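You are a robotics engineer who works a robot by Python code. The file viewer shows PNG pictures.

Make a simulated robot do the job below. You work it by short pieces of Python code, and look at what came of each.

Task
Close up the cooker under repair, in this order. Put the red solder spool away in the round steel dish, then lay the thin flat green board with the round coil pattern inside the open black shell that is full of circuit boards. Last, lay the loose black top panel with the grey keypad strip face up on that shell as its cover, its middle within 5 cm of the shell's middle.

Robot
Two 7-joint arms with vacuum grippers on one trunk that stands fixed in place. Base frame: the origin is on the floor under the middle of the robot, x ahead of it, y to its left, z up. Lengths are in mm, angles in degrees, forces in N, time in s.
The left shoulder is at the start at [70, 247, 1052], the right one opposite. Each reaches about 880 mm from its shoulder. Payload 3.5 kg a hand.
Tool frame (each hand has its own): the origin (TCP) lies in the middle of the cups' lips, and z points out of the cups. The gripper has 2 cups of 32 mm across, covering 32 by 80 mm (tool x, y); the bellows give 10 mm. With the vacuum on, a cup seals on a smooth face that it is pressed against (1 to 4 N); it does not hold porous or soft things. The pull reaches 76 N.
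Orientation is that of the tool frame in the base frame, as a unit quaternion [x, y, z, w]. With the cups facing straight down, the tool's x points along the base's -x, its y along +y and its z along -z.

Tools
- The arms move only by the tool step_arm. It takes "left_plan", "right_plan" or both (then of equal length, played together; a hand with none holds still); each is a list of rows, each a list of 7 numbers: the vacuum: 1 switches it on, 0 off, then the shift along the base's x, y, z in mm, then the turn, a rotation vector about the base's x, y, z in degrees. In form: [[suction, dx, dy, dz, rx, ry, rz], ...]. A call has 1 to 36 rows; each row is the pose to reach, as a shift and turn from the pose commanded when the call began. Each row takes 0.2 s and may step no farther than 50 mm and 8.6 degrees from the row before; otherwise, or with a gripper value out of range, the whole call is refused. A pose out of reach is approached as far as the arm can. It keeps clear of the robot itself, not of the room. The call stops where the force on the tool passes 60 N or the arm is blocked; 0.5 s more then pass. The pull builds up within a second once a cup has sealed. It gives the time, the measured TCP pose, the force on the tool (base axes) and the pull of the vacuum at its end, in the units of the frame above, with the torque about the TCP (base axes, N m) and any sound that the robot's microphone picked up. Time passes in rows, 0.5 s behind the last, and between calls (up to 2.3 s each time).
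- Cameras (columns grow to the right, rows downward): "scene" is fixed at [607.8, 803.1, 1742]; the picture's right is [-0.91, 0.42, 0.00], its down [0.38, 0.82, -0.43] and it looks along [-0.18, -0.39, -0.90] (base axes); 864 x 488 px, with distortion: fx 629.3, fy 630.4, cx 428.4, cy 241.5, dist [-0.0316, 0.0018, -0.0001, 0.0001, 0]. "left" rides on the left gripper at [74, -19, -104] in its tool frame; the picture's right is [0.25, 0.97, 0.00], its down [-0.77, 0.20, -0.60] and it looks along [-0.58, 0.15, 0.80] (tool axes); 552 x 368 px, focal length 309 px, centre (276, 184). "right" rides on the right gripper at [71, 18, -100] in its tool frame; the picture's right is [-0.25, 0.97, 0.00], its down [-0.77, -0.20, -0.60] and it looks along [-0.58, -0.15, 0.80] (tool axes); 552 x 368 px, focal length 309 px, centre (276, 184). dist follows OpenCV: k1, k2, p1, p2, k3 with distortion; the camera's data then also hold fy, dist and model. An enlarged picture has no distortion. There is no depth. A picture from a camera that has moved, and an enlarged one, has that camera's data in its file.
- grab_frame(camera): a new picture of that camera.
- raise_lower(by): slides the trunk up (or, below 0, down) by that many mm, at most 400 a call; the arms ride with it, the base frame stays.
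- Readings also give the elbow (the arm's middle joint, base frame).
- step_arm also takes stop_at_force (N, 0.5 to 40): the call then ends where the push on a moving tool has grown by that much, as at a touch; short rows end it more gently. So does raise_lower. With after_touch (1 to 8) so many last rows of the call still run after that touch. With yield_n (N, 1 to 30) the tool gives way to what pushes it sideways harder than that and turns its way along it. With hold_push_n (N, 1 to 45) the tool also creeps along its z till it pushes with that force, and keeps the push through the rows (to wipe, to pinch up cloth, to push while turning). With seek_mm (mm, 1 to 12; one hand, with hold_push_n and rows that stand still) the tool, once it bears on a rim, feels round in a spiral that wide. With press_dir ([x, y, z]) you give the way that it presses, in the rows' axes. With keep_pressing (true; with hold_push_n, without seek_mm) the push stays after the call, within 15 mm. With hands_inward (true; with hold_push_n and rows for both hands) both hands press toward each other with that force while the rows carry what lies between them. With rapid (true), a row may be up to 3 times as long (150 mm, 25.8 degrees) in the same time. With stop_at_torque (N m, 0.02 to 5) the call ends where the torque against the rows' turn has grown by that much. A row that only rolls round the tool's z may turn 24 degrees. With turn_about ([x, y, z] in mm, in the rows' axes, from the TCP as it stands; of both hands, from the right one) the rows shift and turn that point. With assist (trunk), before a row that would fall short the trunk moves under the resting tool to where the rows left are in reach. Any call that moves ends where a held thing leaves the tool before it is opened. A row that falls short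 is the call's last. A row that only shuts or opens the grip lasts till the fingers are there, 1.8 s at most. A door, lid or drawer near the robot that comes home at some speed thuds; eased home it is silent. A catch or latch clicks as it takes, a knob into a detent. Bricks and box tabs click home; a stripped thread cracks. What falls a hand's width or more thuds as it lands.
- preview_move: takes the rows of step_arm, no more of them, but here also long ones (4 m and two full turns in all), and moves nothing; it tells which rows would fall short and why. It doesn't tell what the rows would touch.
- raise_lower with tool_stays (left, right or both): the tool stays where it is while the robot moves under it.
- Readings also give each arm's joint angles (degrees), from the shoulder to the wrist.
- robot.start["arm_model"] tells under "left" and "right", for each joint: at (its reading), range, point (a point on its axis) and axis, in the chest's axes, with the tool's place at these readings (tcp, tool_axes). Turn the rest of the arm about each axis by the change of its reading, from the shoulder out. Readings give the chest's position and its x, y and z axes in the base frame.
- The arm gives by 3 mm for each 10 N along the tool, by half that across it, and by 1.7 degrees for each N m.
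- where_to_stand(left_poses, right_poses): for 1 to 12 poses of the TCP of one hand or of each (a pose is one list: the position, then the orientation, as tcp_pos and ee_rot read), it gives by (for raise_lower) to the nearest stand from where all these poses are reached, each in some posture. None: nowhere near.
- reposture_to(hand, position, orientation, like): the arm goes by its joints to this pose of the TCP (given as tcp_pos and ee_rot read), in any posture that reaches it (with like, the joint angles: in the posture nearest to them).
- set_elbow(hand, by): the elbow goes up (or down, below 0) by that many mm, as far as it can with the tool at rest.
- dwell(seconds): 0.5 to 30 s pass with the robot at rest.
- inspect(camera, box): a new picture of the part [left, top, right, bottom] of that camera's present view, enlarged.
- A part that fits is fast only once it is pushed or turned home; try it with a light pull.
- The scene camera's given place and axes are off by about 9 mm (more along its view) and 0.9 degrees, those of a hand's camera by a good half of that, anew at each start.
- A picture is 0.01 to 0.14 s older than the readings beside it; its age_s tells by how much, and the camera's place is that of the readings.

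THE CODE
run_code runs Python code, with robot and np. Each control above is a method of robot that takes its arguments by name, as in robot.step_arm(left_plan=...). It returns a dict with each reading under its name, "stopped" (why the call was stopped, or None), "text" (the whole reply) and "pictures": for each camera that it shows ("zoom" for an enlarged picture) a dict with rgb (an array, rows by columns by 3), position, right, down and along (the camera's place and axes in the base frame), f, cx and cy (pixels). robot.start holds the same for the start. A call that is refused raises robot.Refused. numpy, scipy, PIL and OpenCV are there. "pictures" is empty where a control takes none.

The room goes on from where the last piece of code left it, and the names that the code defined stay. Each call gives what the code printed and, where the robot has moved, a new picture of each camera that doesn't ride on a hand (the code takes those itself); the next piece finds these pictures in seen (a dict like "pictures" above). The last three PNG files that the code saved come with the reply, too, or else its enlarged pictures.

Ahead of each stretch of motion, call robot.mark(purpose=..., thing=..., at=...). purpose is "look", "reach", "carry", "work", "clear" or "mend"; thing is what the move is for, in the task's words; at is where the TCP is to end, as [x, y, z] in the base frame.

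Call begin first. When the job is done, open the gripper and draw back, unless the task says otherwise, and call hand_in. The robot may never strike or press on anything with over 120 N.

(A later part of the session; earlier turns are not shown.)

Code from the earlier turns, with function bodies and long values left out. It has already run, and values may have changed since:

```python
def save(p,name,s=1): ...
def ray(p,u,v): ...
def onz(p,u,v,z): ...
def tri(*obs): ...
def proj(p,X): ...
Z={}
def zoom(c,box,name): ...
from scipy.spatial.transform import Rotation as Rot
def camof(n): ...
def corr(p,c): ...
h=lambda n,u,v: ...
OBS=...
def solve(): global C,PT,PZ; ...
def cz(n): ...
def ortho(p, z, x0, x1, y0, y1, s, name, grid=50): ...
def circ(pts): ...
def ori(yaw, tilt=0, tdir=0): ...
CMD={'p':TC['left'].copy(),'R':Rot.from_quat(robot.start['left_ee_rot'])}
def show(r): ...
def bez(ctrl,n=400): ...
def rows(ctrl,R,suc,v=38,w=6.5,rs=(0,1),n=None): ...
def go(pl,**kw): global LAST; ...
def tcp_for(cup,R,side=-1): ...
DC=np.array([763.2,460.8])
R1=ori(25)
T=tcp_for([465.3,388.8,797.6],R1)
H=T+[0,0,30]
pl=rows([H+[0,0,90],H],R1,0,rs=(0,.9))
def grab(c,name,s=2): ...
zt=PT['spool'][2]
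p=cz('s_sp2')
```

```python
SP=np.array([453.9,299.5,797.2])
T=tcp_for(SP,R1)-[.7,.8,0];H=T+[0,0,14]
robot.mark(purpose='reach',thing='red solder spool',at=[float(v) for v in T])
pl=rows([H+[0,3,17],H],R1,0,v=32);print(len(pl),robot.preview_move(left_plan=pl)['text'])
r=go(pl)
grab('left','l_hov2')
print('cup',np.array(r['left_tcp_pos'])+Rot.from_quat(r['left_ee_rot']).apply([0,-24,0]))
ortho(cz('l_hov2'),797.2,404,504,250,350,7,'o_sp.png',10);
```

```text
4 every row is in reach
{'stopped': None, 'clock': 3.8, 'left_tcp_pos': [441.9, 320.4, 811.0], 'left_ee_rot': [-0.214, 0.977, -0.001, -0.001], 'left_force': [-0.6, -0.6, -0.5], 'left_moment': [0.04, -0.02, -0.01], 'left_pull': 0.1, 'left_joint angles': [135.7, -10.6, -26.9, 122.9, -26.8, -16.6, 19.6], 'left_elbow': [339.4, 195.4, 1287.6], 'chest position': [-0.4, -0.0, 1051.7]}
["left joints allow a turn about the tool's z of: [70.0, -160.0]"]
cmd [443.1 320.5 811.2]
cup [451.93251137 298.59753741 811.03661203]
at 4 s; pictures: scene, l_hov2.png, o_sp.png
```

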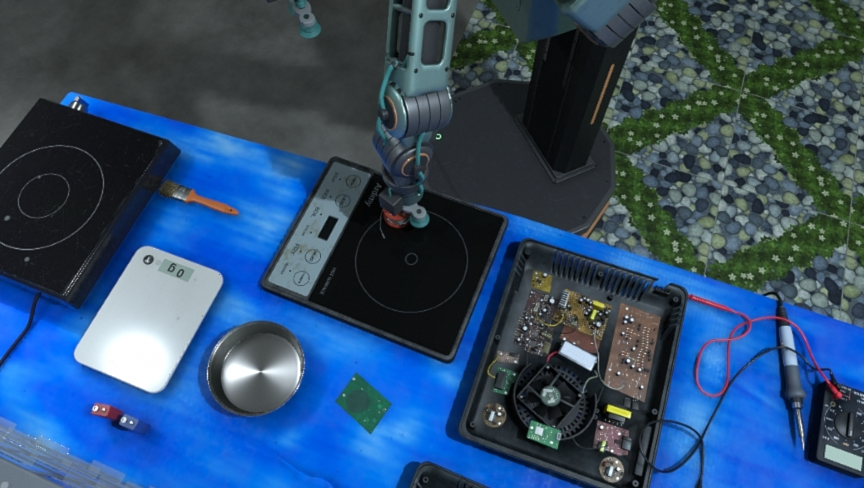

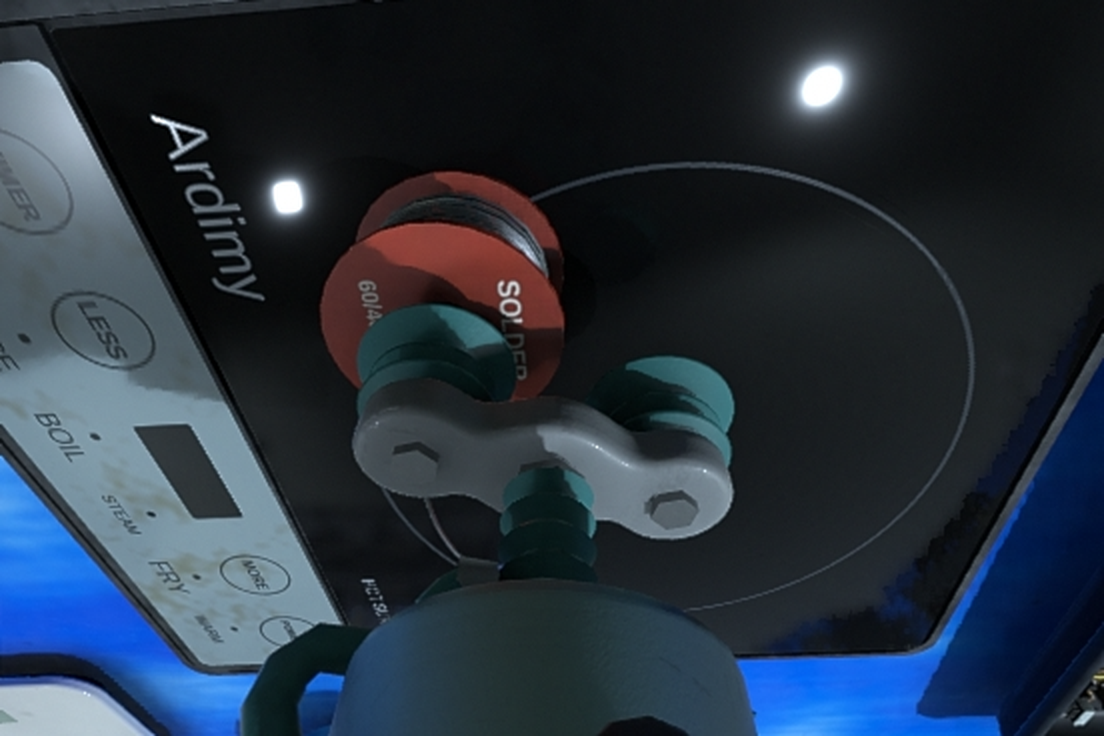

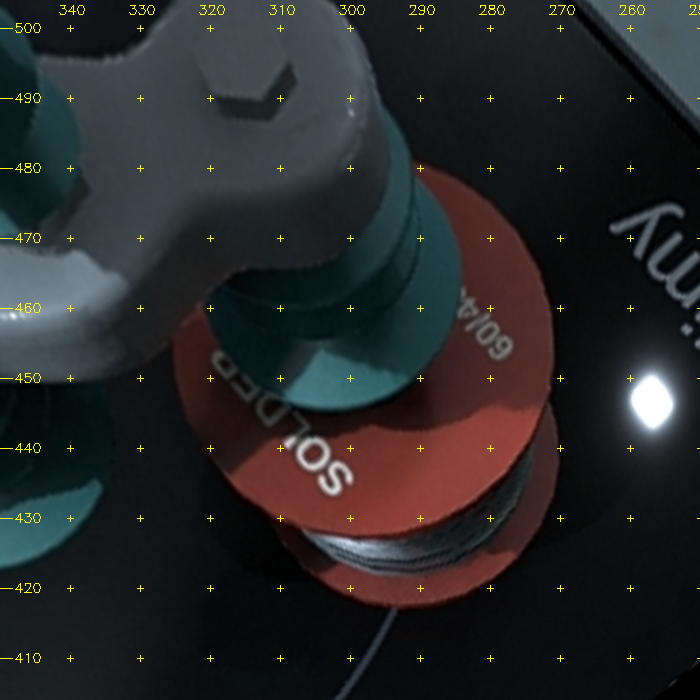

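```python
robot.mark(purpose='reach',thing='red solder spool',at=[445.0,320.3,794.0])
pl=[[1,1.2,-.2,-5,0,0,0],[1,2,-.3,-10,0,0,0],[1,2,-.3,-13.5,0,0,0],[1,2,-.3,-16,0,0,0],[1,2,-.3,-18,0,0,0],[1,2,-.3,-19.5,0,0,0]]
r=go(pl,stop_at_force=4)
grab('left','l_g1');
```

```text
{'stopped': "stopped in row 4 (left hand): the force on the tool changed by as much as was asked; the commanded pose now lies on the row's line, as far along as the tool got", 'clock': 5.2, 'left_tcp_pos': [445.1, 320.4, 799.0], 'left_ee_rot': [-0.215, 0.976, -0.014, 0.003], 'left_force': [-1.0, 0.4, 0.0], 'left_moment': [-0.68, -0.32, -0.02], 'left_pull': 37.8, 'left_joint angles': [133.9, -9.0, -26.5, 122.3, -27.3, -14.5, 19.1], 'left_elbow': [347.3, 205.7, 1276.0], 'chest position': [-0.6, -0.5, 1051.7]}
["left joints allow a turn about the tool's z of: [60.0, -160.0]", "stopped in row 4 (left hand): the force on the tool changed by as much as was asked; the commanded pose now lies on the row's line, as far along as the tool got"]
cmd [445.1 320.4 799. ]
at 5 s; pictures: scene, l_g1.png
```

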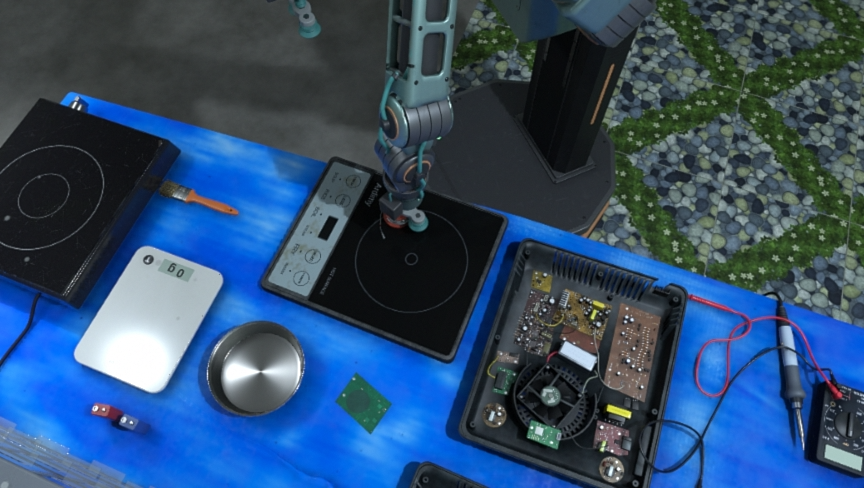

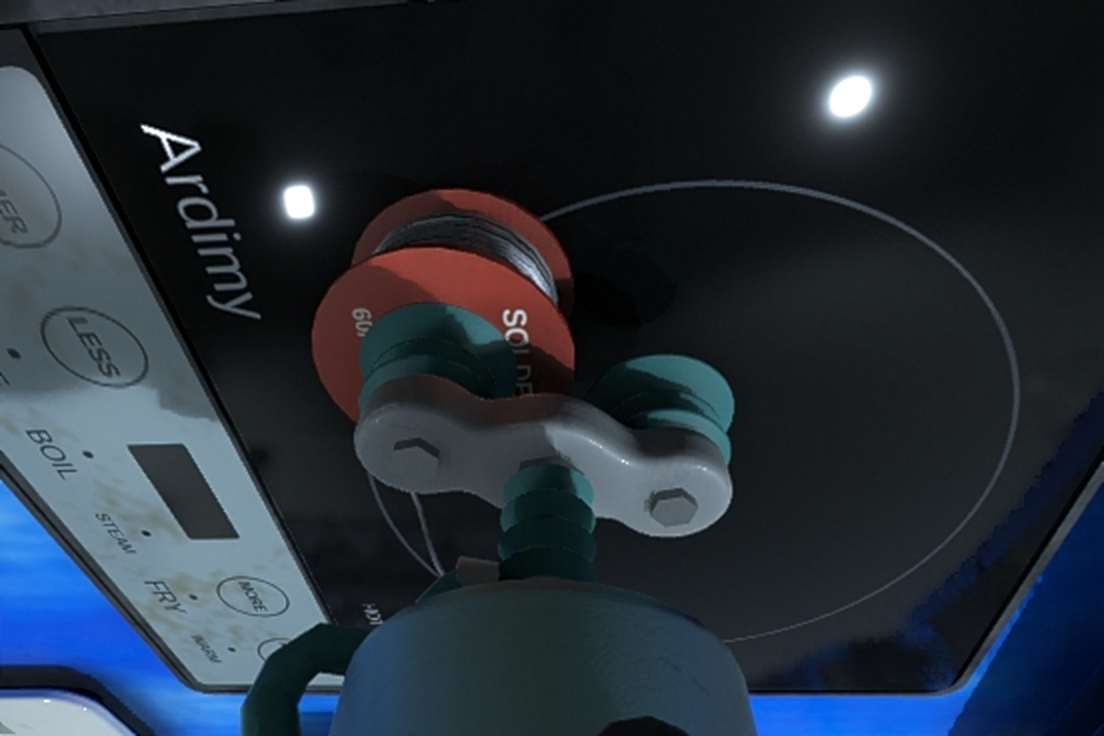

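```python
R2=ori(25,8,25);T2=tcp_for(np.r_[DC+[-16,-15.5],786],R2)
robot.mark(purpose='carry',thing='red solder spool',at=[float(v) for v in T2])
r=go([[1,0,0,5,0,0,0],[1,1,.5,17,0,0,0],[1,5,2.5,30,0,0,0]])
grab('left','l_g2');
```

```text
{'stopped': None, 'clock': 6.4, 'left_tcp_pos': [450.4, 322.7, 828.4], 'left_ee_rot': [-0.215, 0.977, -0.004, 0.001], 'left_force': [0.0, -1.1, -1.2], 'left_moment': [-0.73, -0.34, 0.02], 'left_pull': 37.9, 'left_joint angles': [138.1, -10.3, -27.2, 121.9, -27.2, -19.6, 19.7], 'left_elbow': [326.5, 196.2, 1300.3], 'chest position': [-0.3, -0.2, 1051.7]}
["left joints allow a turn about the tool's z of: [90.0, -160.0]"]
cmd [450.1 322.9 829. ]
at 6 s; pictures: scene, l_g2.png
```

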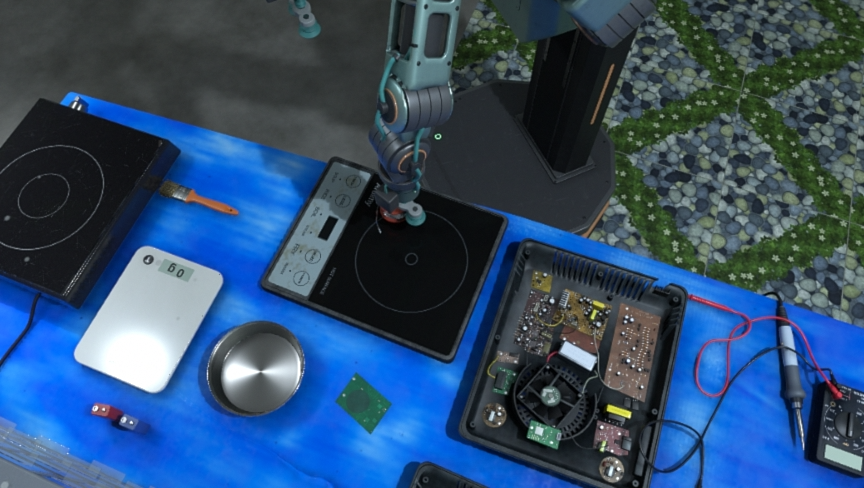

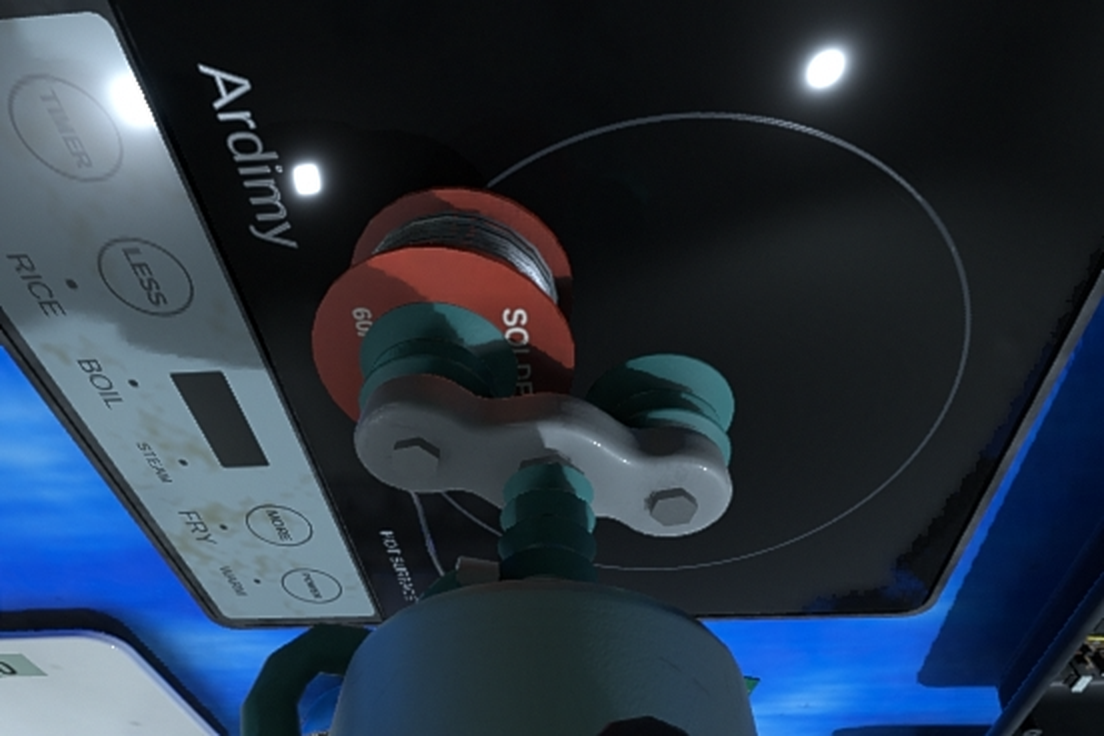

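```python
DC=onz(cz('s_dish'),446,258,751.5)[:2];print(DC)
T2=tcp_for(np.r_[DC+[-16,-15.5],786],R2);H2=T2+[0,0,45]
pl=rows([CMD['p']+[30,15,30],H2+[-90,-45,30],H2+[0,0,32],H2],R2,1,v=40,rs=(0.2,.9));print(len(pl),np.round(np.array(pl)[:,1:4]+CMD['p']))
t=robot.preview_move(left_plan=pl)['text'];print(t)
if 'every row' in t:
    r=go(pl);grab('left','l_d1');zoom('scene',[170,290,340,430],'s_d1')
    ortho(cz('l_d1'),791,670,860,365,555,4,'o_dish.png',10);
```

```text
[763.21991689 461.47004263]
12 [[459. 327. 836.]
 [476. 336. 845.]
 [500. 348. 851.]
 [529. 363. 856.]
 [562. 380. 859.]
 [597. 397. 860.]
 [633. 415. 861.]
 [666. 432. 861.]
 [696. 447. 860.]
 [720. 459. 855.]
 [734. 466. 843.]
 [737. 468. 831.]]
every row is in reach
{'stopped': None, 'clock': 9.2, 'left_tcp_pos': [736.8, 468.1, 830.7], 'left_ee_rot': [-0.213, 0.975, 0.016, 0.067], 'left_force': [0.2, -1.1, -2.4], 'left_moment': [-0.76, -0.33, -0.11], 'left_pull': 37.6, 'left_joint angles': [103.2, 17.1, -15.1, 31.8, -21.2, -61.3, 24.9], 'left_elbow': [406.8, 359.4, 1099.7], 'chest position': [-0.3, -0.4, 1051.7]}
["left joints allow a turn about the tool's z of: [210.0, -200.0]"]
cmd [737.1 467.7 831. ]
s_d1 (486, 864, 3) {'position': array([ 607.8,  803.1, 1742. ]), 'right': array([-0.9067,  0.4218,  0.    ]), 'down': array([ 0.3808,  0.8185, -0.4301]), 'along': array([-0.1814, -0.3899, -0.9028]), 'f': 2166.0, 'cx': 1032.5, 'cy': -166.8, 'age_s': 0.089}
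at 9 s; pictures: scene, l_d1.png, s_d1.png, o_dish.png
```

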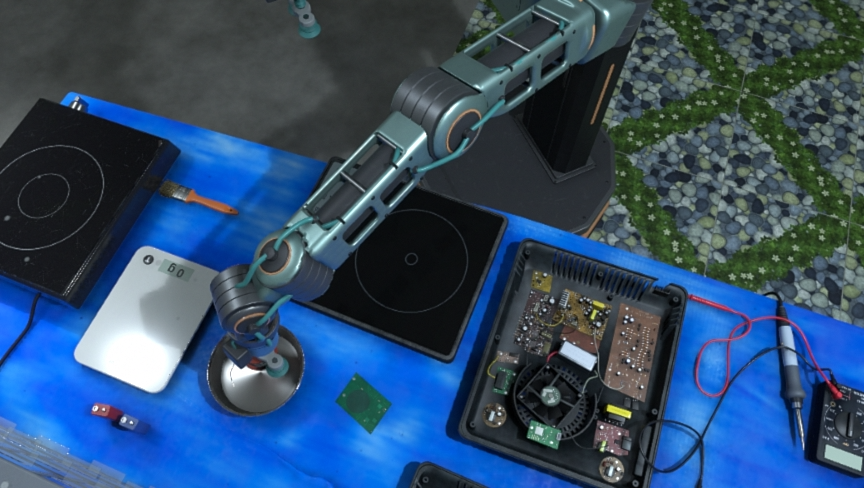

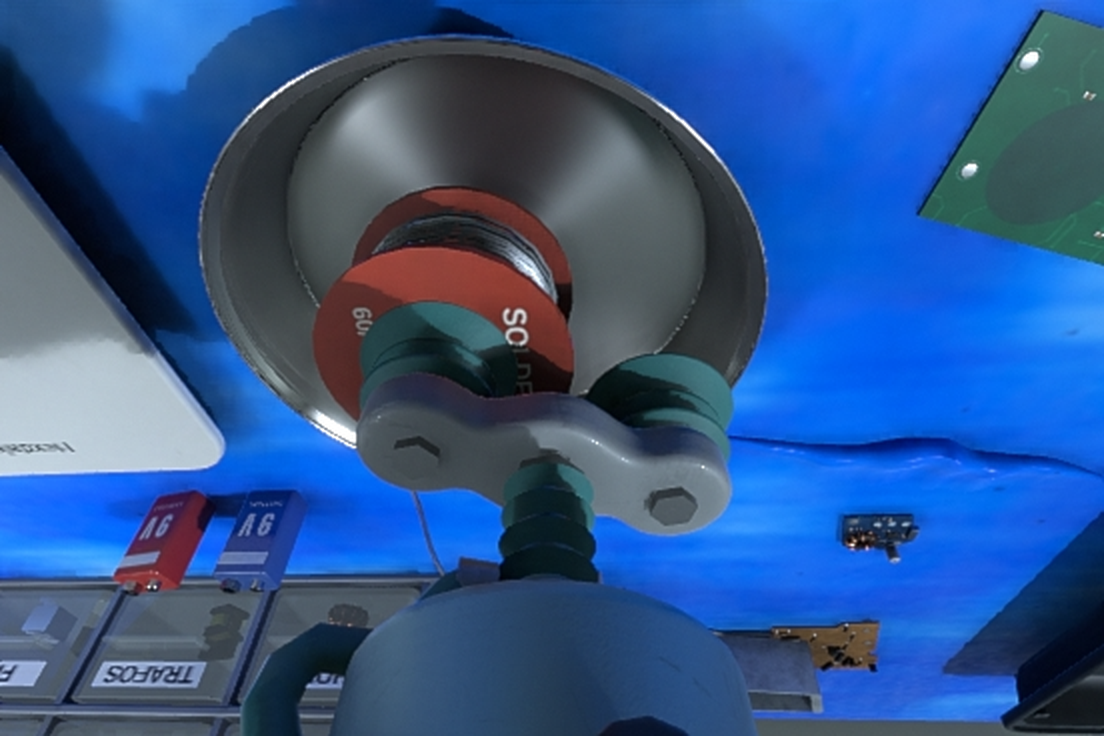

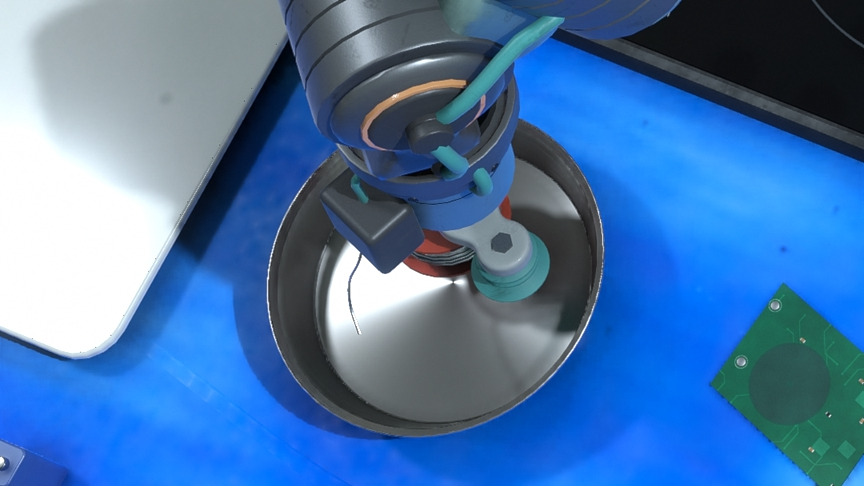

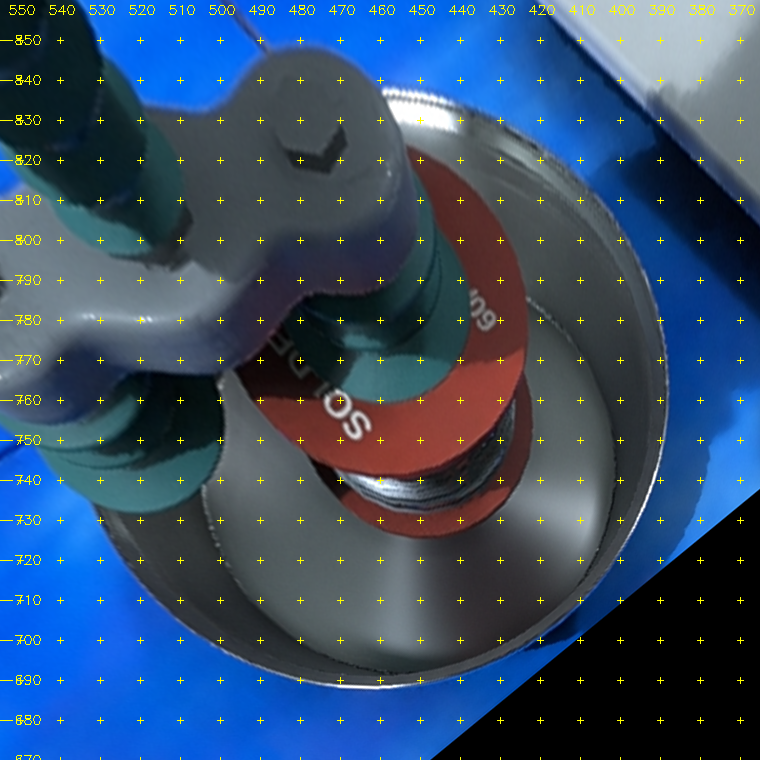

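```python
rv=(ori(25,6.5,25)*CMD['R'].inv()).as_rotvec(degrees=True)
pl=[[1,0,0,-z,*(rv*min(1,z/30))] for z in [10,20,30,36,40,43,46,49]]
t=robot.preview_move(left_plan=pl)['text'];print(t)
if 'every row' in t:
    robot.mark(purpose='carry',thing='red solder spool',at=[737.0,468.0,786.0])
    r=go(pl,stop_at_force=3);grab('left','l_d2');zoom('scene',[170,290,340,430],'s_d2')
```

```text
every row is in reach
{'stopped': "stopped in row 5 (left hand): the force on the tool changed by as much as was asked; the commanded pose now lies on the row's line, as far along as the tool got", 'clock': 11.4, 'left_tcp_pos': [736.7, 466.0, 798.2], 'left_ee_rot': [-0.218, 0.974, 0.013, 0.055], 'left_force': [0.0, 0.2, -2.3], 'left_moment': [-0.74, -0.34, -0.1], 'left_pull': 37.9, 'left_joint angles': [97.2, 18.2, -11.1, 25.2, -18.7, -64.0, 23.7], 'left_elbow': [407.4, 366.4, 1063.0], 'chest position': [-0.5, -0.3, 1051.6]}
["left joints allow a turn about the tool's z of: [200.0, -190.0]", "stopped in row 5 (left hand): the force on the tool changed by as much as was asked; the commanded pose now lies on the row's line, as far along as the tool got"]
cmd [736.7 466.  798.2]
s_d2 (486, 864, 3) {'position': array([ 607.8,  803.1, 1742. ]), 'right': array([-0.9067,  0.4218,  0.    ]), 'down': array([ 0.3808,  0.8185, -0.4301]), 'along': array([-0.1814, -0.3899, -0.9028]), 'f': 2166.0, 'cx': 1032.5, 'cy': -166.8, 'age_s': 0.088}
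at 11 s; pictures: scene, l_d2.png, s_d2.png
```

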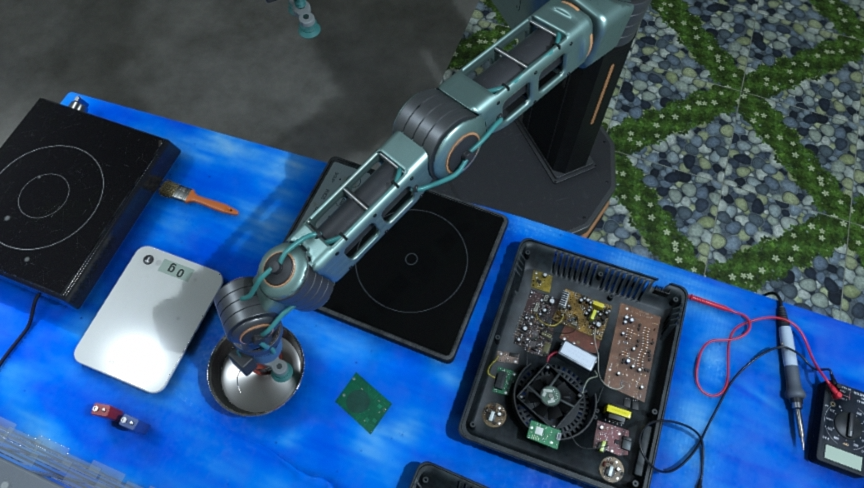

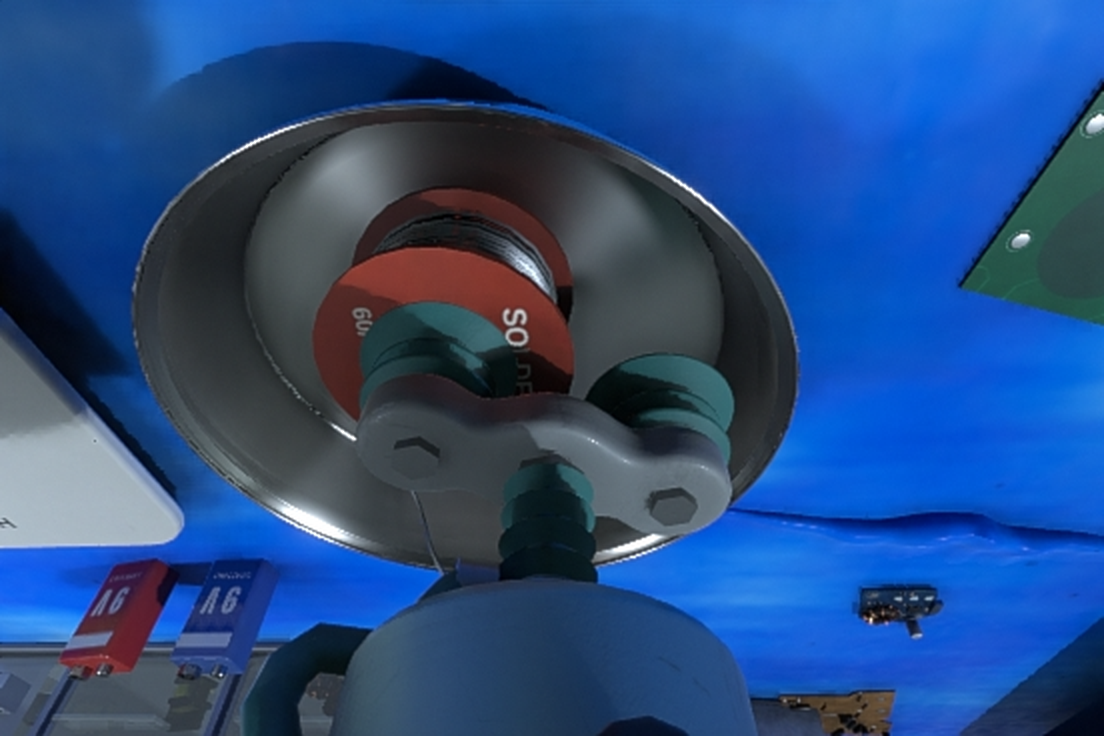

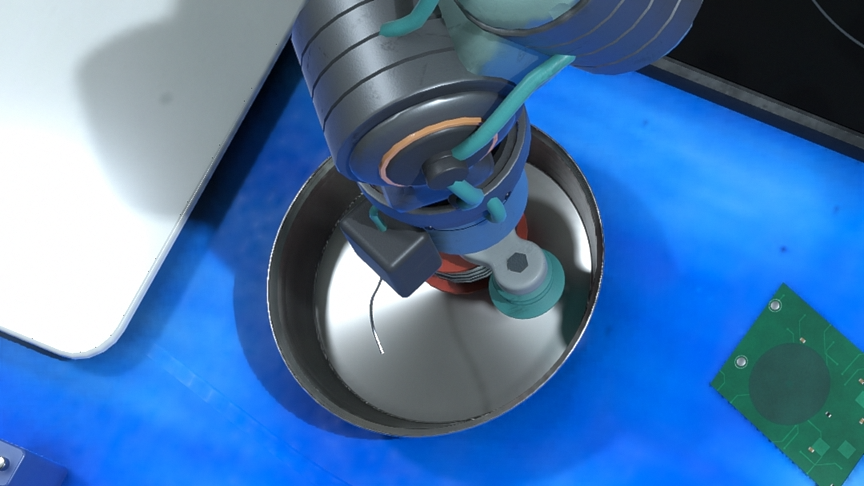

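```python
fs=[(293,275),(470,108),(600,240),(430,415),(335,165),(570,160),(335,378)]
f1=[(287,210),(300,152),(345,90),(400,60),(660,125),(695,180),(706,240),(690,310),(650,352),(305,285)]
f2=[(245,270),(258,210),(300,158),(680,210),(715,270),(723,320),(262,345),(310,405)]
for z in [750,754,758,762,766]:
    print(z,circ([onz(cz('s_dish'),*q,z) for q in fs]),circ([onz(cz('l_d1'),u/2,v/2,z) for u,v in f1]),circ([onz(cz('l_d2'),u/2,v/2,z) for u,v in f2]))
```

```text
750 (array([763.4, 460.4]), np.float64(63.7), np.float64(0.85)) (array([769.7, 466.6]), np.float64(67.8), np.float64(1.03)) (array([771.6, 466.7]), np.float64(68.7), np.float64(0.79))
754 (array([762.8, 461.7]), np.float64(63.4), np.float64(0.85)) (array([767.1, 465.2]), np.float64(66.2), np.float64(1.01)) (array([768.4, 465. ]), np.float64(66.7), np.float64(0.77))
758 (array([762.2, 463.1]), np.float64(63.1), np.float64(0.85)) (array([764.4, 463.8]), np.float64(64.6), np.float64(0.99)) (array([765.2, 463.3]), np.float64(64.7), np.float64(0.75))
762 (array([761.6, 464.5]), np.float64(62.9), np.float64(0.84)) (array([761.8, 462.4]), np.float64(63.0), np.float64(0.96)) (array([762.1, 461.6]), np.float64(62.7), np.float64(0.72))
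766 (array([760.9, 465.9]), np.float64(62.6), np.float64(0.84)) (array([759.2, 461.1]), np.float64(61.3), np.float64(0.94)) (array([758.9, 459.9]), np.float64(60.8), np.float64(0.7))
at 11 s; pictures: none, as the robot has not moved
```

```python
robot.mark(purpose='clear',thing='red solder spool',at=[736.7,466.0,798.0])
r=go([[0,0,0,-.7,0,0,0]])
grab('left','l_d3');zoom('scene',[170,290,420,450],'s_d3');
```

```text
{'stopped': None, 'clock': 12.3, 'left_tcp_pos': [736.8, 466.3, 797.8], 'left_ee_rot': [-0.217, 0.975, 0.012, 0.056], 'left_force': [0.2, 0.8, -0.1], 'left_moment': [0.0, 0.0, -0.01], 'left_pull': 0.0, 'left_joint angles': [97.2, 18.2, -11.1, 25.3, -18.7, -63.8, 23.6], 'left_elbow': [407.4, 366.4, 1063.0], 'chest position': [-0.4, -0.1, 1051.7]}
["left joints allow a turn about the tool's z of: [200.0, -190.0]"]
cmd [736.7 466.  797.5]
s_d3 (486, 864, 3) {'position': array([ 607.8,  803.1, 1742. ]), 'right': array([-0.9067,  0.4218,  0.    ]), 'down': array([ 0.3808,  0.8185, -0.4301]), 'along': array([-0.1814, -0.3899, -0.9028]), 'f': 1894.4, 'cx': 837.1, 'cy': -145.9, 'age_s': 0.087}
at 12 s; pictures: scene, l_d3.png, s_d3.png
```

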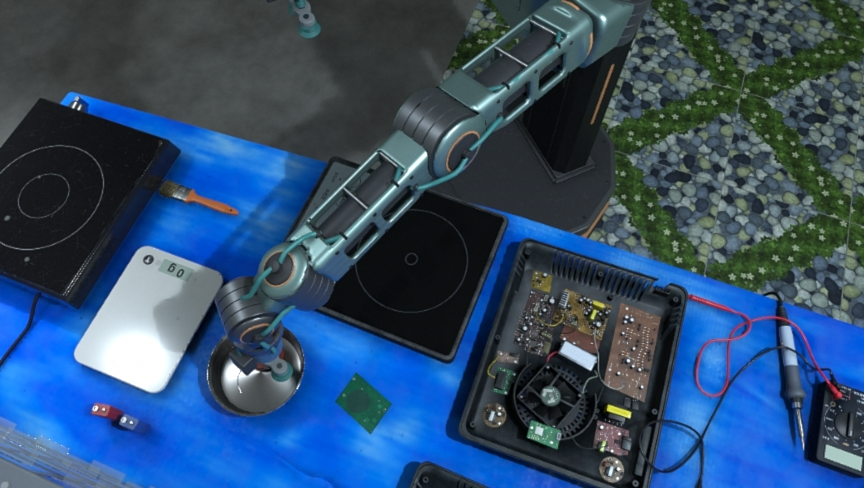

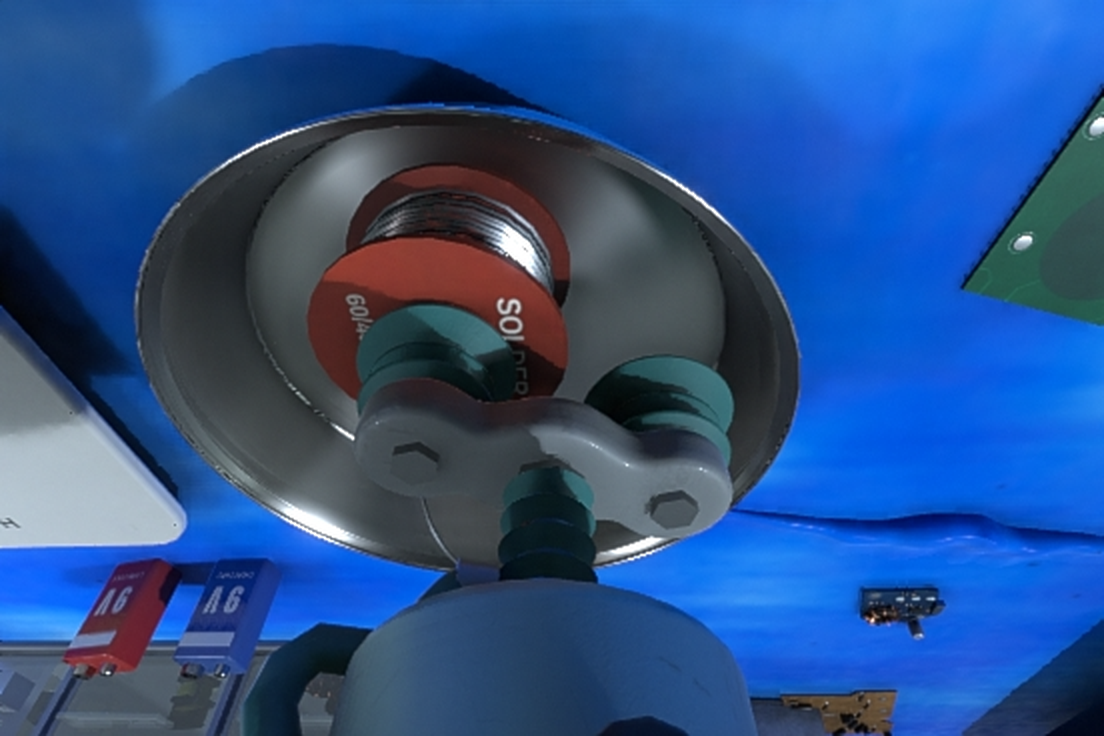

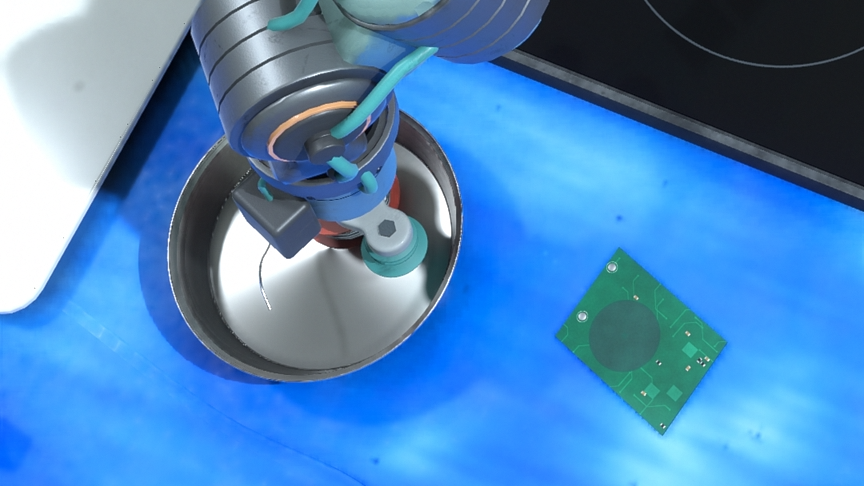

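```python
OBS['b1'][1].append(h('l_d1',1043,11));OBS['b4'][1].append(h('l_d1',919,214));OBS['b4'][1].append(h('l_d3',964,288))
import io,contextlib
with contextlib.redirect_stdout(io.StringIO()): solve()
print(PZ)
cc=circ([onz(cz('s_board'),*q,PZ['board']) for q in [(318,235),(461,230),(390,160),(388,305)]])[0];print(cc)
R3=ori(25,2,115)
T3=tcp_for(np.r_[cc,PZ['board']],R3);H3=T3+[0,0,20]
print(T3,T3+R3.apply([0,24,0]))
robot.mark(purpose='reach',thing='thin flat green board',at=[float(v) for v in T3])
pl=rows([CMD['p']+[-4,-2,45],H3+[0,0,75],H3],R3,0,v=36,rs=(0.15,.85));print(np.round(np.array(pl)[:,1:4]+CMD['p']))
t=robot.preview_move(left_plan=pl)['text'];print(t)
if 'every row' in t:
    r=go(pl);grab('left','l_b1')
    print('cup',np.array(r['left_tcp_pos'])+Rot.from_quat(r['left_ee_rot']).apply([0,-24,0]))
    ortho(cz('l_b1'),PZ['board'],570,690,510,630,6,'o_board.png',10);
```

```text
{'key': np.float64(765.5387268057165), 'scale': np.float64(765.4434618025638), 'table': np.float64(747.5357277801025), 'post': np.float64(783.8353856638198), 'board': np.float64(749.7285528794228)}
[639.3 568.9]
[629.16334046 590.63813653 750.5661408 ] [619.02668092 612.37627306 751.40372872]
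[[733. 469. 810.]
 [719. 483. 822.]
 [700. 506. 829.]
 [677. 533. 828.]
 [655. 560. 820.]
 [638. 580. 804.]
 [630. 589. 784.]
 [629. 591. 771.]]
every row is in reach
{'stopped': None, 'clock': 14.4, 'left_tcp_pos': [630.3, 591.5, 770.4], 'left_ee_rot': [-0.215, 0.977, 0.015, -0.003], 'left_force': [1.0, -0.2, 0.3], 'left_moment': [0.0, -0.02, -0.01], 'left_pull': 0.1, 'left_joint angles': [103.4, 28.3, -21.9, 41.0, -26.2, -58.2, 15.3], 'left_elbow': [375.9, 425.3, 1095.2], 'chest position': [-0.5, -0.2, 1051.7]}
["left joints allow a turn about the tool's z of: [210.0, -230.0]"]
cmd [629.2 590.6 770.6]
cup [640.37053032 569.72739933 769.66632487]
at 14 s; pictures: scene, l_b1.png, o_board.png
```

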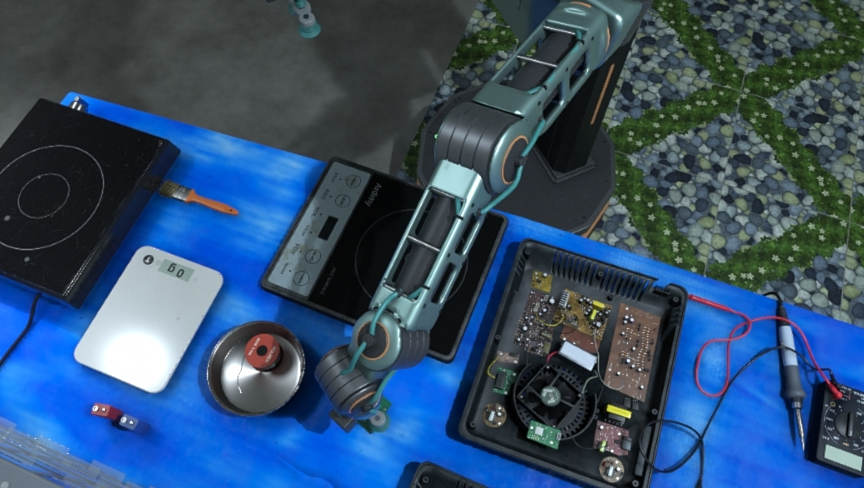

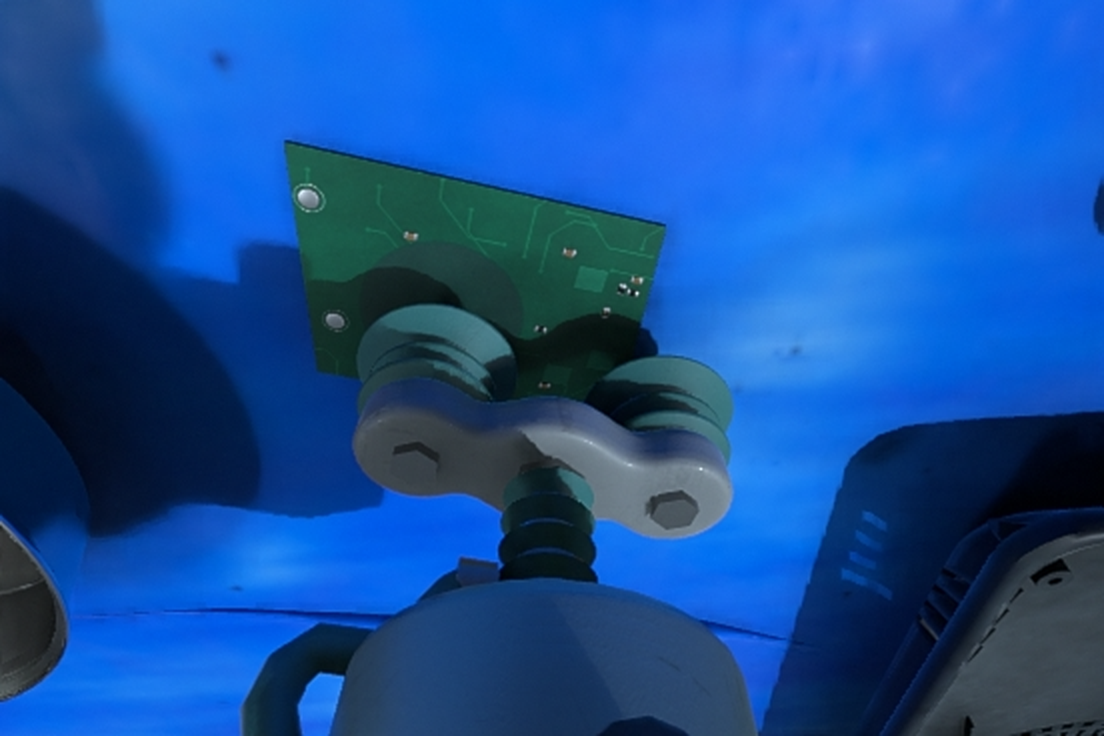

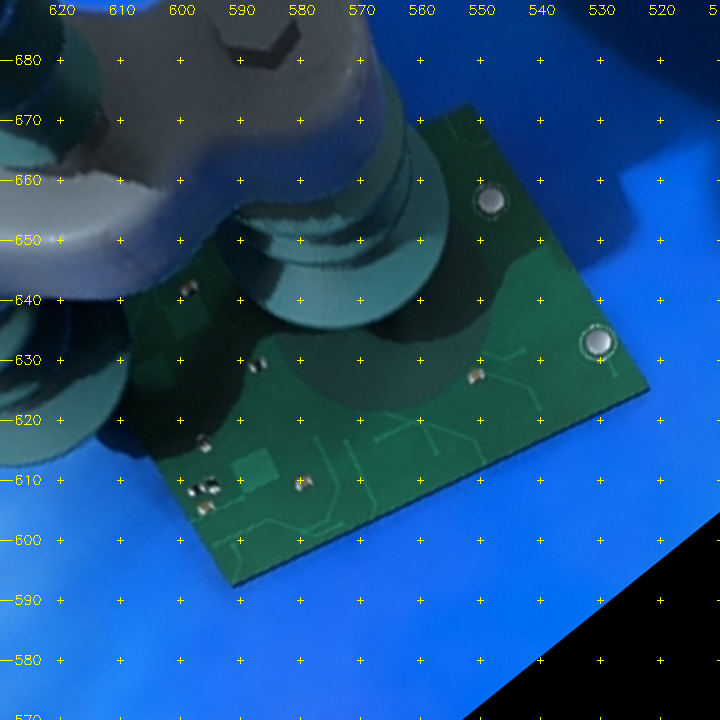

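```python
robot.mark(purpose='reach',thing='thin flat green board',at=[630.0,588.5,751.0])
pl=[[1,0,-2*min(1,z/12),-z,0,0,0] for z in [6,12,15.5,18,20,22,24]]
r=go(pl,stop_at_force=4)
grab('left','l_b2');zoom('scene',[440,225,710,488],'s_shell3');
```

```text
{'stopped': "stopped in row 7 (left hand): the force on the tool changed by as much as was asked; the commanded pose now lies on the row's line, as far along as the tool got", 'clock': 16.3, 'left_tcp_pos': [630.2, 589.5, 752.3], 'left_ee_rot': [-0.214, 0.977, 0.012, -0.001], 'left_force': [0.4, -0.3, 1.6], 'left_moment': [-0.22, -0.02, 0.0], 'left_pull': 10.5, 'left_joint angles': [101.0, 28.6, -20.4, 39.8, -25.6, -57.2, 15.1], 'left_elbow': [377.3, 429.2, 1080.1], 'chest position': [-0.6, -0.6, 1051.7]}
["left joints allow a turn about the tool's z of: [210.0, -220.0]", "stopped in row 7 (left hand): the force on the tool changed by as much as was asked; the commanded pose now lies on the row's line, as far along as the tool got"]
cmd [630.2 589.5 752.3]
s_shell3 (486, 864, 3) {'position': array([ 607.8,  803.1, 1742. ]), 'right': array([-0.9067,  0.4218,  0.    ]), 'down': array([ 0.3808,  0.8185, -0.4301]), 'along': array([-0.1814, -0.3899, -0.9028]), 'f': 1153.0, 'cx': 160.5, 'cy': 30.3, 'age_s': 0.095}
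at 16 s; pictures: scene, l_b2.png, s_shell3.png
```

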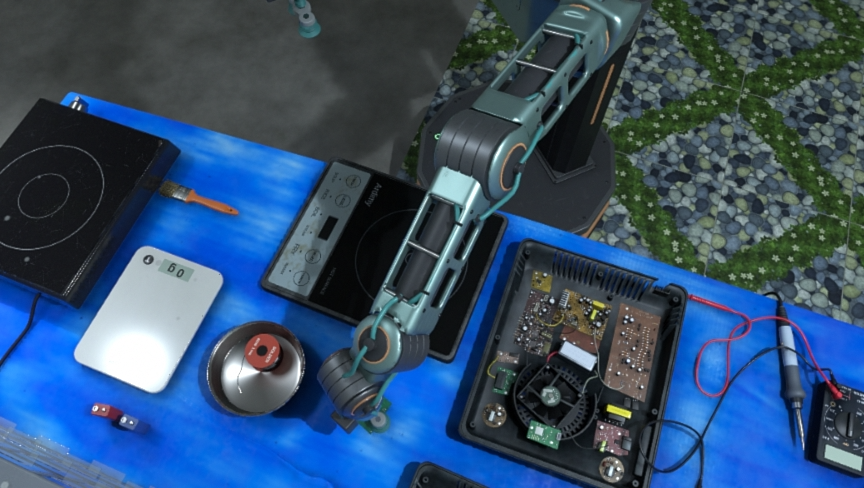

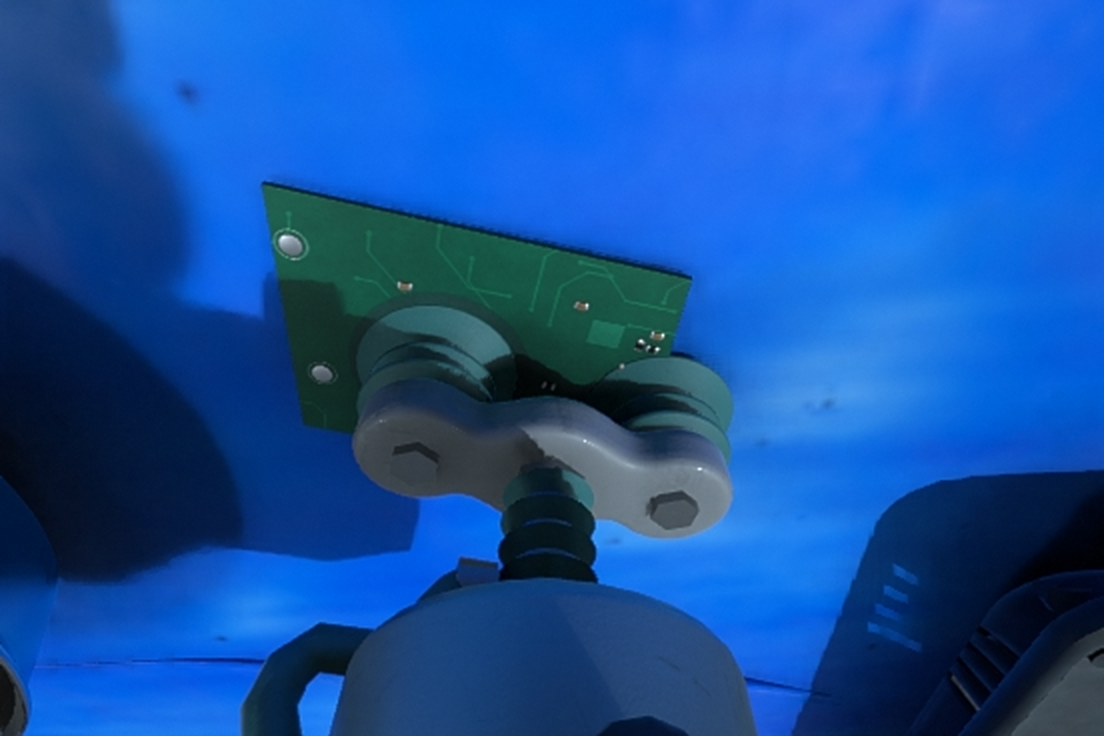

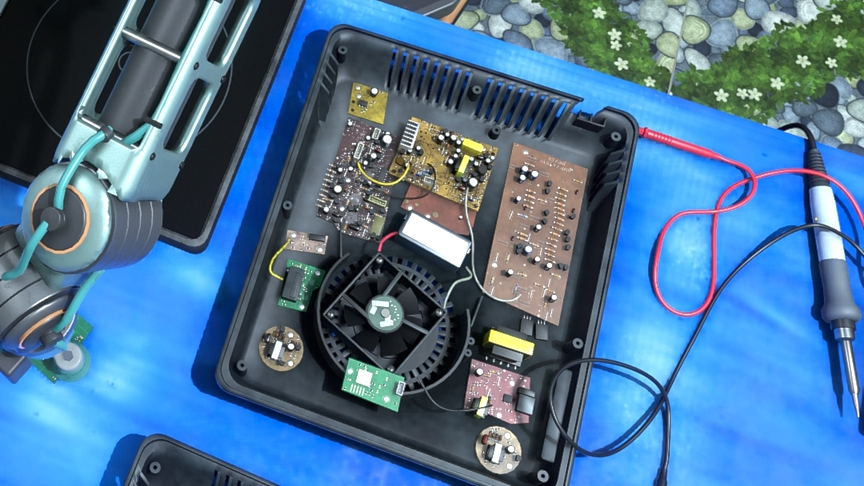

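```python
print(robot.grab_frame(camera='left')['text'])
zoom('scene',[570,285,700,410],'s_brown')
ortho(cz('s_brown'),765,110,320,570,780,4.5,'o_brown.png',20);
zoom('scene',[245,140,525,375],'s_panel2');
```

```text
taken
s_brown (486, 864, 3) {'position': array([ 607.8,  803.1, 1742. ]), 'right': array([-0.9067,  0.4218,  0.    ]), 'down': array([ 0.3808,  0.8185, -0.4301]), 'along': array([-0.1814, -0.3899, -0.9028]), 'f': 2428.2, 'cx': -369.9, 'cy': -168.0, 'age_s': 0.095}
s_panel2 (486, 864, 3) {'position': array([ 607.8,  803.1, 1742. ]), 'right': array([-0.9067,  0.4218,  0.    ]), 'down': array([ 0.3808,  0.8185, -0.4301]), 'along': array([-0.1814, -0.3899, -0.9028]), 'f': 1299.6, 'cx': 522.1, 'cy': 210.0, 'age_s': 0.095}
at 16 s; pictures: s_brown.png, o_brown.png, s_panel2.png
```

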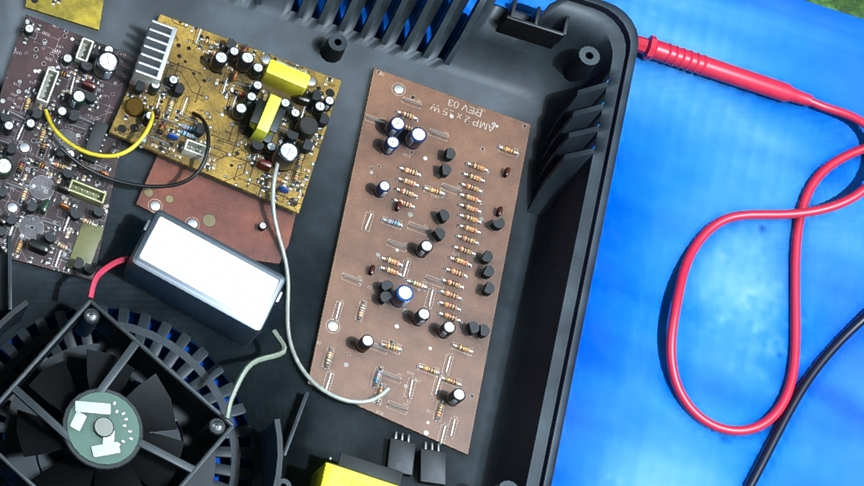

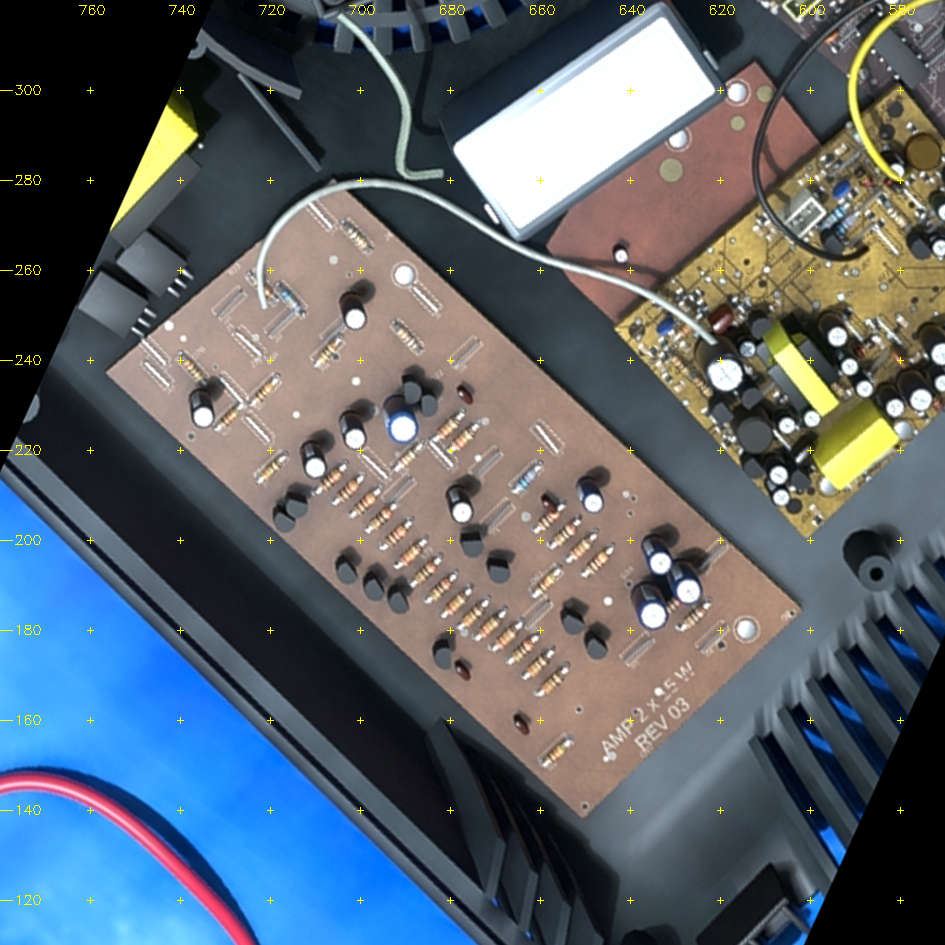

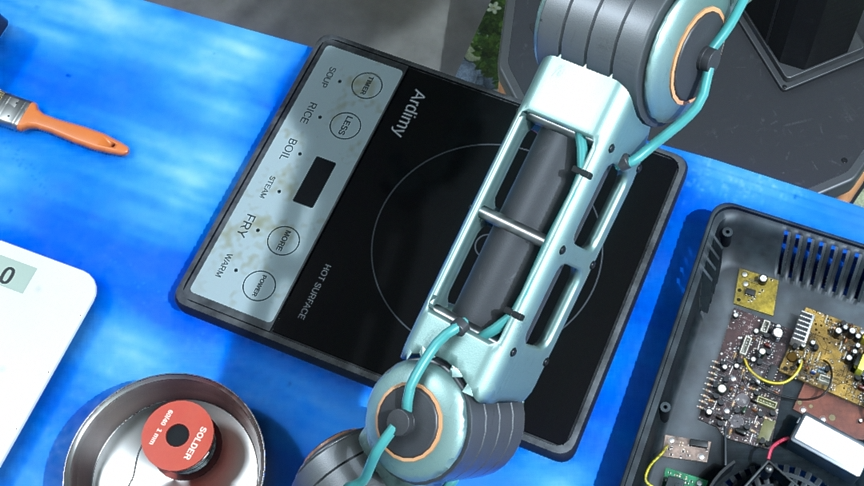

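```python
r=robot.dwell(seconds=0.5);show(r)
R4=ori(-44);T4=np.array([227.,686.,775.]);H4=np.array([227.,686.,812.])
if 30<r['left_pull']<50:
    robot.mark(purpose='carry',thing='thin flat green board',at=[float(v) for v in T4])
    pl=rows([CMD['p']+[0,0,70],CMD['p']+[-60,14,115],H4+[110,-25,55],H4+[0,0,50],H4],R4,1,v=44,w=7.5,rs=(0.08,.92));print(np.round(np.array(pl)[:,1:4]+CMD['p']))
    t=robot.preview_move(left_plan=pl)['text'];print(t)
    if 'every row' in t:
        r=go(pl);grab('left','l_b3');zoom('scene',[440,225,710,488],'s_shell4')
```

```text
{'stopped': None, 'clock': 16.8, 'left_tcp_pos': [630.1, 589.5, 752.2], 'left_ee_rot': [-0.215, 0.976, 0.012, -0.001], 'left_force': [0.4, 0.2, 1.5], 'left_mean force': [-0.06, -0.29, 2.16], 'left_moment': [-0.18, -0.06, 0.0], 'left_pull': 10.9, 'left_joint angles': [101.0, 28.6, -20.4, 39.8, -25.6, -57.2, 15.2], 'left_elbow': [377.3, 429.2, 1080.1], 'chest position': [-0.6, -0.5, 1051.7]}
at 17 s; pictures: scene
```

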